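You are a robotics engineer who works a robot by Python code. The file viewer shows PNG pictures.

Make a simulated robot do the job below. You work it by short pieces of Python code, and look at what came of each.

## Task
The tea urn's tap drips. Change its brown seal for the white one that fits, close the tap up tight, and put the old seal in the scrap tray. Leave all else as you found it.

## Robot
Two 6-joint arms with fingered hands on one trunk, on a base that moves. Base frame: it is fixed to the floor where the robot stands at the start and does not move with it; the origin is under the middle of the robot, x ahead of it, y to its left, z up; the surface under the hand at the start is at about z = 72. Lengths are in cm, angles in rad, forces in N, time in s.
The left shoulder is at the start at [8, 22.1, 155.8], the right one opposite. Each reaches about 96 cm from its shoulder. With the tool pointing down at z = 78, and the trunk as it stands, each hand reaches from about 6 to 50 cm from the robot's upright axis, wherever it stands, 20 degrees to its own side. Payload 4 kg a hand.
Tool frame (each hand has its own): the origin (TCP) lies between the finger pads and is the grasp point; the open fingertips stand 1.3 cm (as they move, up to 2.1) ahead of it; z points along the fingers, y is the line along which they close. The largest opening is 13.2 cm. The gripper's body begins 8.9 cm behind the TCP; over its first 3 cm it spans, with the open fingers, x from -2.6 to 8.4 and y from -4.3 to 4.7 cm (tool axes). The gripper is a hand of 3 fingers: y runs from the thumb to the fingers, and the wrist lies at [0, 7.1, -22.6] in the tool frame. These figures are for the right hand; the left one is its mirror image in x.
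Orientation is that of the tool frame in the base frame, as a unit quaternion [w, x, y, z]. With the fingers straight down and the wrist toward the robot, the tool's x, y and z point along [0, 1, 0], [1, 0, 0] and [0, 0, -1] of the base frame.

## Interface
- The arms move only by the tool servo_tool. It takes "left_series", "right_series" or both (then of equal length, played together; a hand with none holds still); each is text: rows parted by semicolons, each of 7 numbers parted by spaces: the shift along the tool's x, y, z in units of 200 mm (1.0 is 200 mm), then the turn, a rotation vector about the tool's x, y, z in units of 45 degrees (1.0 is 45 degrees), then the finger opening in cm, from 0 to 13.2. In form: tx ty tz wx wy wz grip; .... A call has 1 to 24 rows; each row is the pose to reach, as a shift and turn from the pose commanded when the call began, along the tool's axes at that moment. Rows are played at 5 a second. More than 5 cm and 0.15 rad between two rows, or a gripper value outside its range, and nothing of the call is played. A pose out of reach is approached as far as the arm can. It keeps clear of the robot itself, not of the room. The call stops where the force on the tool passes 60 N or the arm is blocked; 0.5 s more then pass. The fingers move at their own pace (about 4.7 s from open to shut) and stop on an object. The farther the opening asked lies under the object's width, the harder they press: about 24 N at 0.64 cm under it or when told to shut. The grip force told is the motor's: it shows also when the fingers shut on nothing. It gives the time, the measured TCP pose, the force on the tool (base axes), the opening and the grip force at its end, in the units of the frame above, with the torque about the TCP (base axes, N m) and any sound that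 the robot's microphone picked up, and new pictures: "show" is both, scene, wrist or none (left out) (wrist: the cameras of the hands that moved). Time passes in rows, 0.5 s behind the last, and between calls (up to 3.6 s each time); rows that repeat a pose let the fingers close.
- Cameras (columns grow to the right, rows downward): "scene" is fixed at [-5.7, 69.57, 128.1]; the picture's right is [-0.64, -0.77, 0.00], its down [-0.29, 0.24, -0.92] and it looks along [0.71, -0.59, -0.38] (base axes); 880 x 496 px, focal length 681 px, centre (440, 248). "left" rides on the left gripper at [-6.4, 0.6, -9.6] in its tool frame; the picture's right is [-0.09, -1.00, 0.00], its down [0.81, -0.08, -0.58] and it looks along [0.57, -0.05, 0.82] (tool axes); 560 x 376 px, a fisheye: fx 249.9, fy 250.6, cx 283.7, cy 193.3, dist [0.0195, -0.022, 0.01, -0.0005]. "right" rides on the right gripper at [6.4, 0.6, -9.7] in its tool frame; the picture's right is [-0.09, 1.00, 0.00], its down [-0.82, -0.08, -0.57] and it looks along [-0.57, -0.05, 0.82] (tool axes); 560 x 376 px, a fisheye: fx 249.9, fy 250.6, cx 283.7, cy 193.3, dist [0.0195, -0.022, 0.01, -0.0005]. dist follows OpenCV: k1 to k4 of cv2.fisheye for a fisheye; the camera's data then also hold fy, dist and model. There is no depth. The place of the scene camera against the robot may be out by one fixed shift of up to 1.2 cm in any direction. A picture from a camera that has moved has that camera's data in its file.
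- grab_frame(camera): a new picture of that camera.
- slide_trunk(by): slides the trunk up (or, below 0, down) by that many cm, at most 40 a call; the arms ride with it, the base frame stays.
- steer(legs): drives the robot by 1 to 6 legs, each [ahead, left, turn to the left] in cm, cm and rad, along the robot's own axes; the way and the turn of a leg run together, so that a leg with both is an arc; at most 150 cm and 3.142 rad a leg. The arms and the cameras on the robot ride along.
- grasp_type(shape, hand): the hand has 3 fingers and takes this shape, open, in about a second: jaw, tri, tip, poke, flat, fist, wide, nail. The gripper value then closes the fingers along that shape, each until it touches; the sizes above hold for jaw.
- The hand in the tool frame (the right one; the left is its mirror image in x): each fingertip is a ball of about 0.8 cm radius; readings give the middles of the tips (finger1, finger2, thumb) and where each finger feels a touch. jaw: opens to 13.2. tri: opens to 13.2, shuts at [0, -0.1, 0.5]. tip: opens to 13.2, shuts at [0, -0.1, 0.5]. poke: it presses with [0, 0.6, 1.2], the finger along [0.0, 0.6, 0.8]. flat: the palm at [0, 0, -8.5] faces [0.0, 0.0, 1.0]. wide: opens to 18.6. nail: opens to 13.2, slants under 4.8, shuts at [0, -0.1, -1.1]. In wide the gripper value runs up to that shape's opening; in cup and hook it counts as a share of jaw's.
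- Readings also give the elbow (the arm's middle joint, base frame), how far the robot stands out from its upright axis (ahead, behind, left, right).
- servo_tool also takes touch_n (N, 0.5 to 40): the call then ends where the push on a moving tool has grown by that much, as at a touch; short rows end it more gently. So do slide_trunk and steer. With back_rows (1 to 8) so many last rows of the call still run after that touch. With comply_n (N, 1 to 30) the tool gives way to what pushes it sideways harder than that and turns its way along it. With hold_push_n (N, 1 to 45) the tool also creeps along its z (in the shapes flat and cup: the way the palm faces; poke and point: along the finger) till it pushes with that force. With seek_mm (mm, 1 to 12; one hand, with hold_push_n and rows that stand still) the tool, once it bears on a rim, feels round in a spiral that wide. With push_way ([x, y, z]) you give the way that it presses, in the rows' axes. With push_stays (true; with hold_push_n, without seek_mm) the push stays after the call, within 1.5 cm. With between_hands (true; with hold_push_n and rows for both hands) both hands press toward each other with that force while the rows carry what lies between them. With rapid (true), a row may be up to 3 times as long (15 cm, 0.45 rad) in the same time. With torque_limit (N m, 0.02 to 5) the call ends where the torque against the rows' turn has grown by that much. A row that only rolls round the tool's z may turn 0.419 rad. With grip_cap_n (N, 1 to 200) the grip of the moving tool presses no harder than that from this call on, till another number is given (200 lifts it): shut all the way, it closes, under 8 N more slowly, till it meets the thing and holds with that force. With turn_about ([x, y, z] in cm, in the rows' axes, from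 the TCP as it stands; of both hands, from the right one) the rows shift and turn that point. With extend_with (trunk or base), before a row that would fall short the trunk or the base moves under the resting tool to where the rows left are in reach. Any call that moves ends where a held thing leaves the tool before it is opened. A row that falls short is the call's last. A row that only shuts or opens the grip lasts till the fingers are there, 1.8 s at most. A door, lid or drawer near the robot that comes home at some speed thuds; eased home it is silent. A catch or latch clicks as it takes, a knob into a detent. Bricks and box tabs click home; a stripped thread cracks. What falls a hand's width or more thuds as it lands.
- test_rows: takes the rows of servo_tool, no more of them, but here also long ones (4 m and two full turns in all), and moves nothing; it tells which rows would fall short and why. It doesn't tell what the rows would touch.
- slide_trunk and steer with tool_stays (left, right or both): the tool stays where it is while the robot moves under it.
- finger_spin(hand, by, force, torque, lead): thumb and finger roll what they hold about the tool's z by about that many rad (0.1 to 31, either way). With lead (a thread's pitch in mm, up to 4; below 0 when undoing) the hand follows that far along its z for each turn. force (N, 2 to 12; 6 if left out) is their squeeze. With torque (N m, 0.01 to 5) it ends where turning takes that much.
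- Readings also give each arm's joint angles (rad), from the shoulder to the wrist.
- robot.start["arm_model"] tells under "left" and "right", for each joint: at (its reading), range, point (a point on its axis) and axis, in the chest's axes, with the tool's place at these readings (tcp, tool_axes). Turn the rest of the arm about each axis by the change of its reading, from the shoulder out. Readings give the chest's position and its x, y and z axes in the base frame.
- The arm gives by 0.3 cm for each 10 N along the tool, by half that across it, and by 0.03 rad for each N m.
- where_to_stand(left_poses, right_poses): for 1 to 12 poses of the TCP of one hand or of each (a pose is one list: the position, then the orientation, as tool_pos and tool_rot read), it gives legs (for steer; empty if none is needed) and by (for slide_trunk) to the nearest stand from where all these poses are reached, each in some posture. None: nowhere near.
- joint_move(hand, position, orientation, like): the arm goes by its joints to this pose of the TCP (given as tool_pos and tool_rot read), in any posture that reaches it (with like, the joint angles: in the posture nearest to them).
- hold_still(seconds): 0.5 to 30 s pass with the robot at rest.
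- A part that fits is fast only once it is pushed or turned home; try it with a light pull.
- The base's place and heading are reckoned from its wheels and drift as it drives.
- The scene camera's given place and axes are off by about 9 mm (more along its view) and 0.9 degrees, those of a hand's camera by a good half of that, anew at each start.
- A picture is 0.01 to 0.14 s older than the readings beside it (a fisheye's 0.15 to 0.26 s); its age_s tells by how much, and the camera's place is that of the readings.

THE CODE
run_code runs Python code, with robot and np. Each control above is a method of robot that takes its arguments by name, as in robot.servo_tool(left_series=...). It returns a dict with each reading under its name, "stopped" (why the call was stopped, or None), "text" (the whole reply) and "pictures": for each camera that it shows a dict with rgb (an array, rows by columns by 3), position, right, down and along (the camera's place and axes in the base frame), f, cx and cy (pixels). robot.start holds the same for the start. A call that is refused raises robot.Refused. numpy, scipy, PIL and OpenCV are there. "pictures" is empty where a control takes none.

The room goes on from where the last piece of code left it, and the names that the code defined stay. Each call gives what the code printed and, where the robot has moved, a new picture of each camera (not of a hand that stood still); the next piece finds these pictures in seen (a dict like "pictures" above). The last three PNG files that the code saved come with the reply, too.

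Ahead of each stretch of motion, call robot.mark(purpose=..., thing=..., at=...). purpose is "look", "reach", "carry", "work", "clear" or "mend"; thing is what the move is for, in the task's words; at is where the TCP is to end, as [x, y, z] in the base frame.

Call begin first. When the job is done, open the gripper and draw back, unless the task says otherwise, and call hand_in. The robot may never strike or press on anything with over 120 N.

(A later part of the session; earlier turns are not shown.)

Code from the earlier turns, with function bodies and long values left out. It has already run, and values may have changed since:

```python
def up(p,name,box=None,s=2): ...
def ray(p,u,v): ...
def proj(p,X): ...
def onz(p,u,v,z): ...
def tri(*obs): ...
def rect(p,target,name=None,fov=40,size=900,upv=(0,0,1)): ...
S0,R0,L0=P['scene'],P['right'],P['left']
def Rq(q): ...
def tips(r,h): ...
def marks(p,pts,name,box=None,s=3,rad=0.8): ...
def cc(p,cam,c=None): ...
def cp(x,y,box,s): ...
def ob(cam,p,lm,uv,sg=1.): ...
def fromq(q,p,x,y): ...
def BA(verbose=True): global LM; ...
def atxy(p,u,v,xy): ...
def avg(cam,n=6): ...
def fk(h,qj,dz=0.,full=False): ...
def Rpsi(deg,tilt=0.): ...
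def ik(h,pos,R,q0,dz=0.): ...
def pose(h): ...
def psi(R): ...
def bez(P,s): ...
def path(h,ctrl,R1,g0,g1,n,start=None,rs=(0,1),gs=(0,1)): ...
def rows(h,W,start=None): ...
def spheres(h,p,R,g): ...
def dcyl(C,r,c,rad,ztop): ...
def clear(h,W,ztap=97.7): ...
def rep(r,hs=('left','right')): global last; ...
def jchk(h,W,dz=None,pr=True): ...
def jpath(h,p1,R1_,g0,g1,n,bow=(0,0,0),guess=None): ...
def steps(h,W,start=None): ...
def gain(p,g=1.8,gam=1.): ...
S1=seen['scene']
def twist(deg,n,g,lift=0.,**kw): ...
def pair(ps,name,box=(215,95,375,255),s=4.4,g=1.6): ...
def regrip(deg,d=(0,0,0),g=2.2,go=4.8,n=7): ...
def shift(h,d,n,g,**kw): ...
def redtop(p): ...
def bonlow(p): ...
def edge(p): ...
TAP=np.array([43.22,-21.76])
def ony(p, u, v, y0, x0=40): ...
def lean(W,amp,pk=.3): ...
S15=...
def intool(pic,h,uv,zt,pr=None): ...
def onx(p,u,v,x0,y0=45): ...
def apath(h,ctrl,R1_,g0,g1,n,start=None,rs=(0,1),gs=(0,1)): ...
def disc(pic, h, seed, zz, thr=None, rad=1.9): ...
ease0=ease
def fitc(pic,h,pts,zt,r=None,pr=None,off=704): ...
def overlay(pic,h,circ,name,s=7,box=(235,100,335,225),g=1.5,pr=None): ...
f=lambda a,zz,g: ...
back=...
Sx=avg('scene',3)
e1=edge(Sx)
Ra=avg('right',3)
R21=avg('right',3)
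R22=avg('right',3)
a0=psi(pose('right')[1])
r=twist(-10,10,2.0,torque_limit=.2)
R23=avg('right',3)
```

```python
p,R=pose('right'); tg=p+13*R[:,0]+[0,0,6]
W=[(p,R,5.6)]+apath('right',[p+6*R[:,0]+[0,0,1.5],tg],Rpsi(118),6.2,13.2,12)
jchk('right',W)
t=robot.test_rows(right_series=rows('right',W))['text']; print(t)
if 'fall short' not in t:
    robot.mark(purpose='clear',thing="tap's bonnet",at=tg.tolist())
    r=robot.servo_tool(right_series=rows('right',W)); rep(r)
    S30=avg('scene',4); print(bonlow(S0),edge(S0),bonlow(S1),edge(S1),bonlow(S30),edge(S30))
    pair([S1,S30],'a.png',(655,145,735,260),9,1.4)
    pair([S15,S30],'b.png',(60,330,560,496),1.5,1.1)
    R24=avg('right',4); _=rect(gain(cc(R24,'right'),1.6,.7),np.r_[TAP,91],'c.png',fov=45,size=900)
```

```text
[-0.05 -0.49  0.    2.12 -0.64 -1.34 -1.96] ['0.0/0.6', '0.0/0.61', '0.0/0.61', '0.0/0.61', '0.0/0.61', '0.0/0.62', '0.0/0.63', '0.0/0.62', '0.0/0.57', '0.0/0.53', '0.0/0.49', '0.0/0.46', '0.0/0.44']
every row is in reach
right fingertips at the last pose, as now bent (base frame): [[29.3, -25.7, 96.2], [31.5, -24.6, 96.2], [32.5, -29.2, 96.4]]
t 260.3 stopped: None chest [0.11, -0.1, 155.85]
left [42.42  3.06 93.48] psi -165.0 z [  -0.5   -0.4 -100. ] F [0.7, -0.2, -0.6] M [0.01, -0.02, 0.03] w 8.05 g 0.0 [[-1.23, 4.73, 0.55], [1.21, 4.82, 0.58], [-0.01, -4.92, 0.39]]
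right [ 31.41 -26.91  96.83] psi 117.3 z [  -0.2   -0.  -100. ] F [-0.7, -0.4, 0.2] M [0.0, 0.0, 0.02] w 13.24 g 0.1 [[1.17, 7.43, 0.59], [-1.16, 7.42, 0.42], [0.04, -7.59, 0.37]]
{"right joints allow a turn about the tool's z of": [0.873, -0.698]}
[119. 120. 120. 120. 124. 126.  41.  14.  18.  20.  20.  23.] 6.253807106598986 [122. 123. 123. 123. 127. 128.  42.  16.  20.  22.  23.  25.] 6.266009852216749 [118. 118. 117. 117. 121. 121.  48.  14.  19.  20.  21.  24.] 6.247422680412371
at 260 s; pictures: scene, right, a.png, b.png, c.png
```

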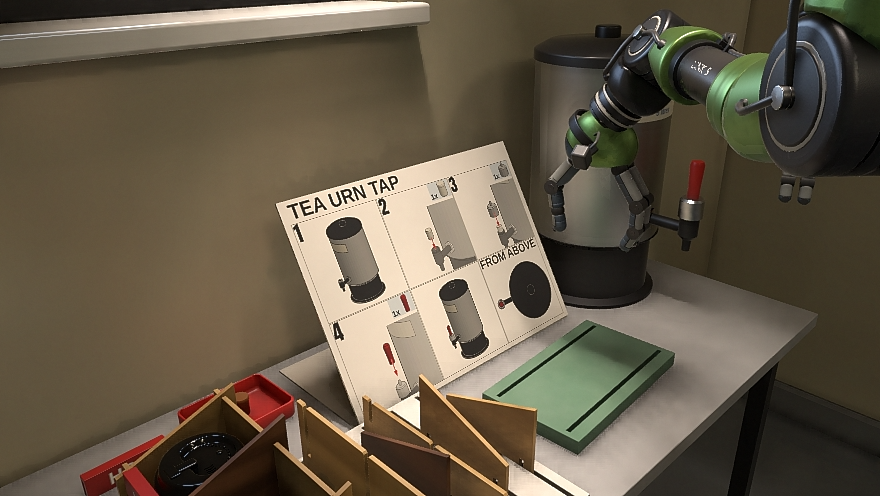

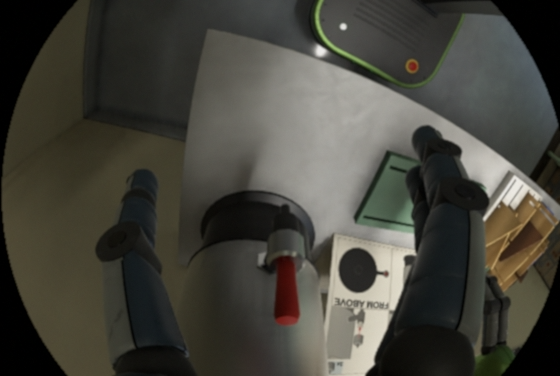

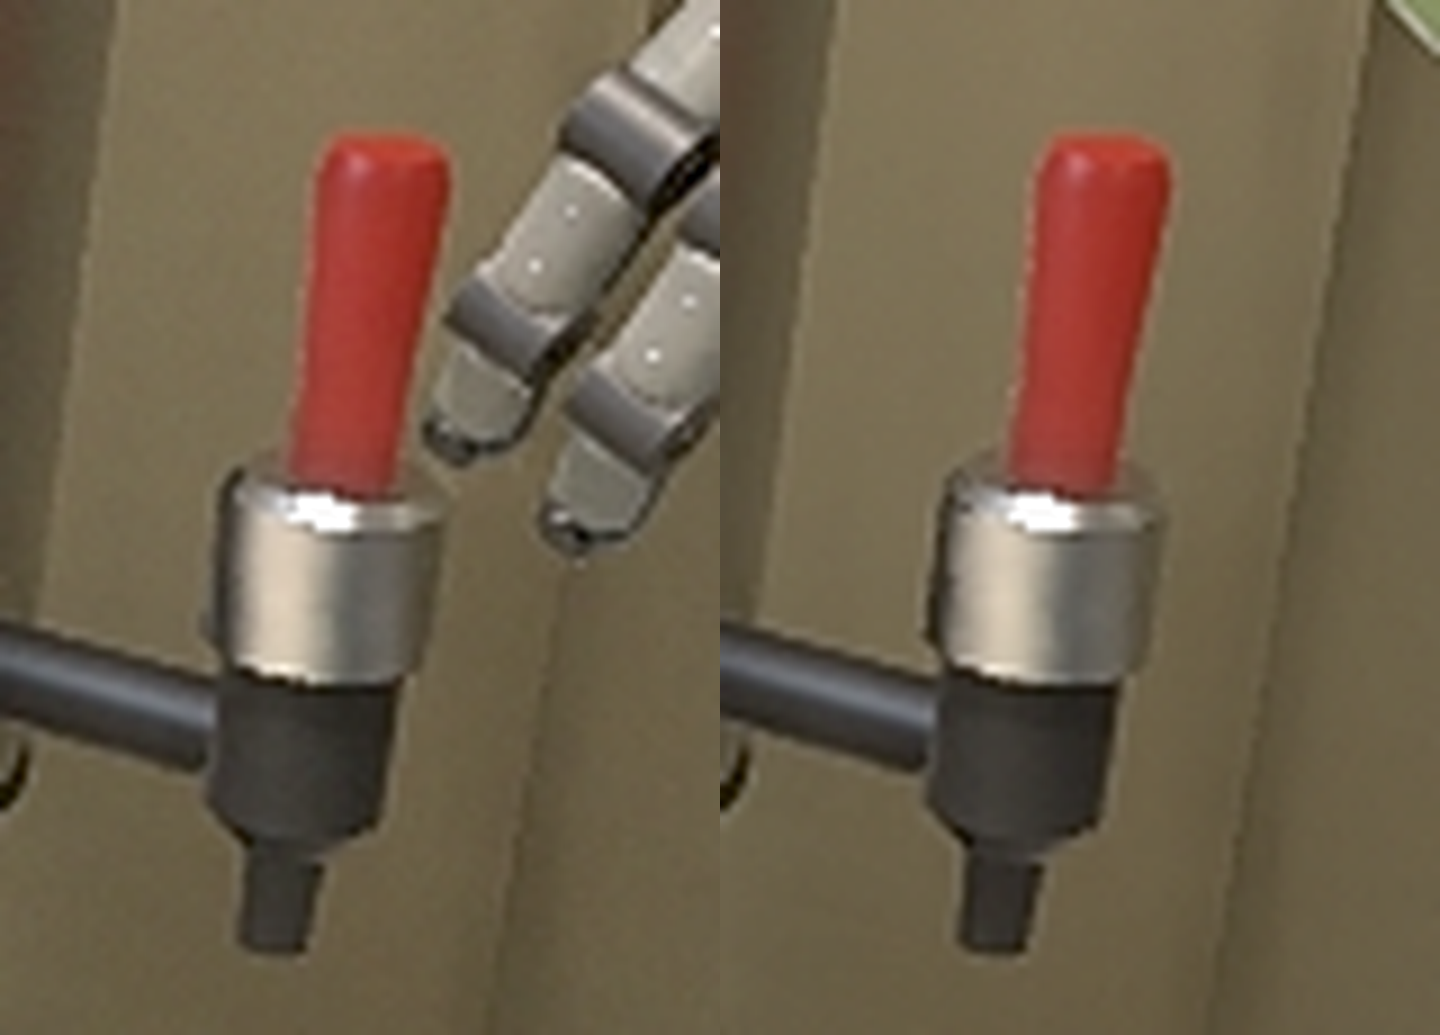

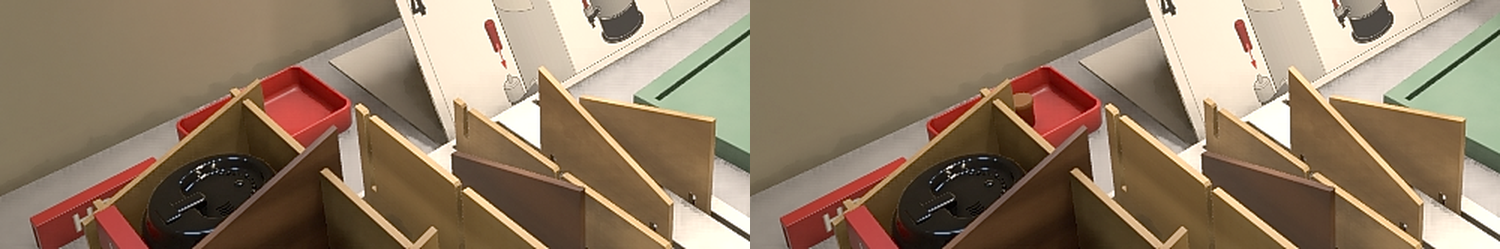

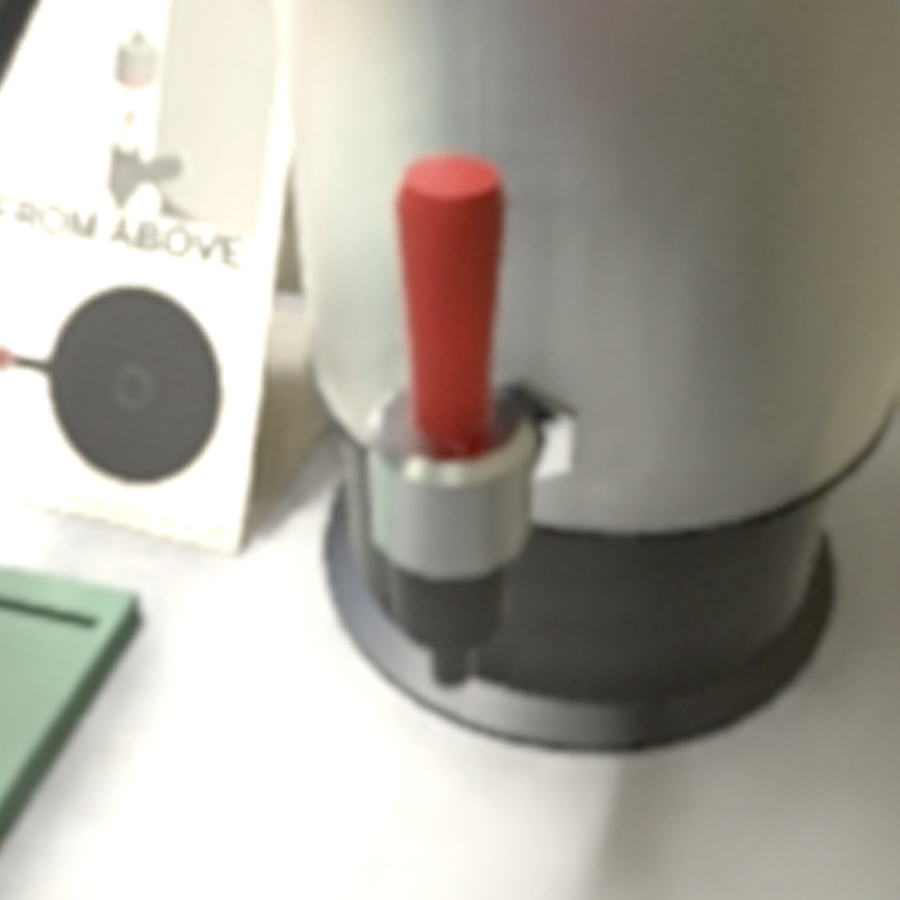

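Request:
hand_in()

```text
Handed in.
```

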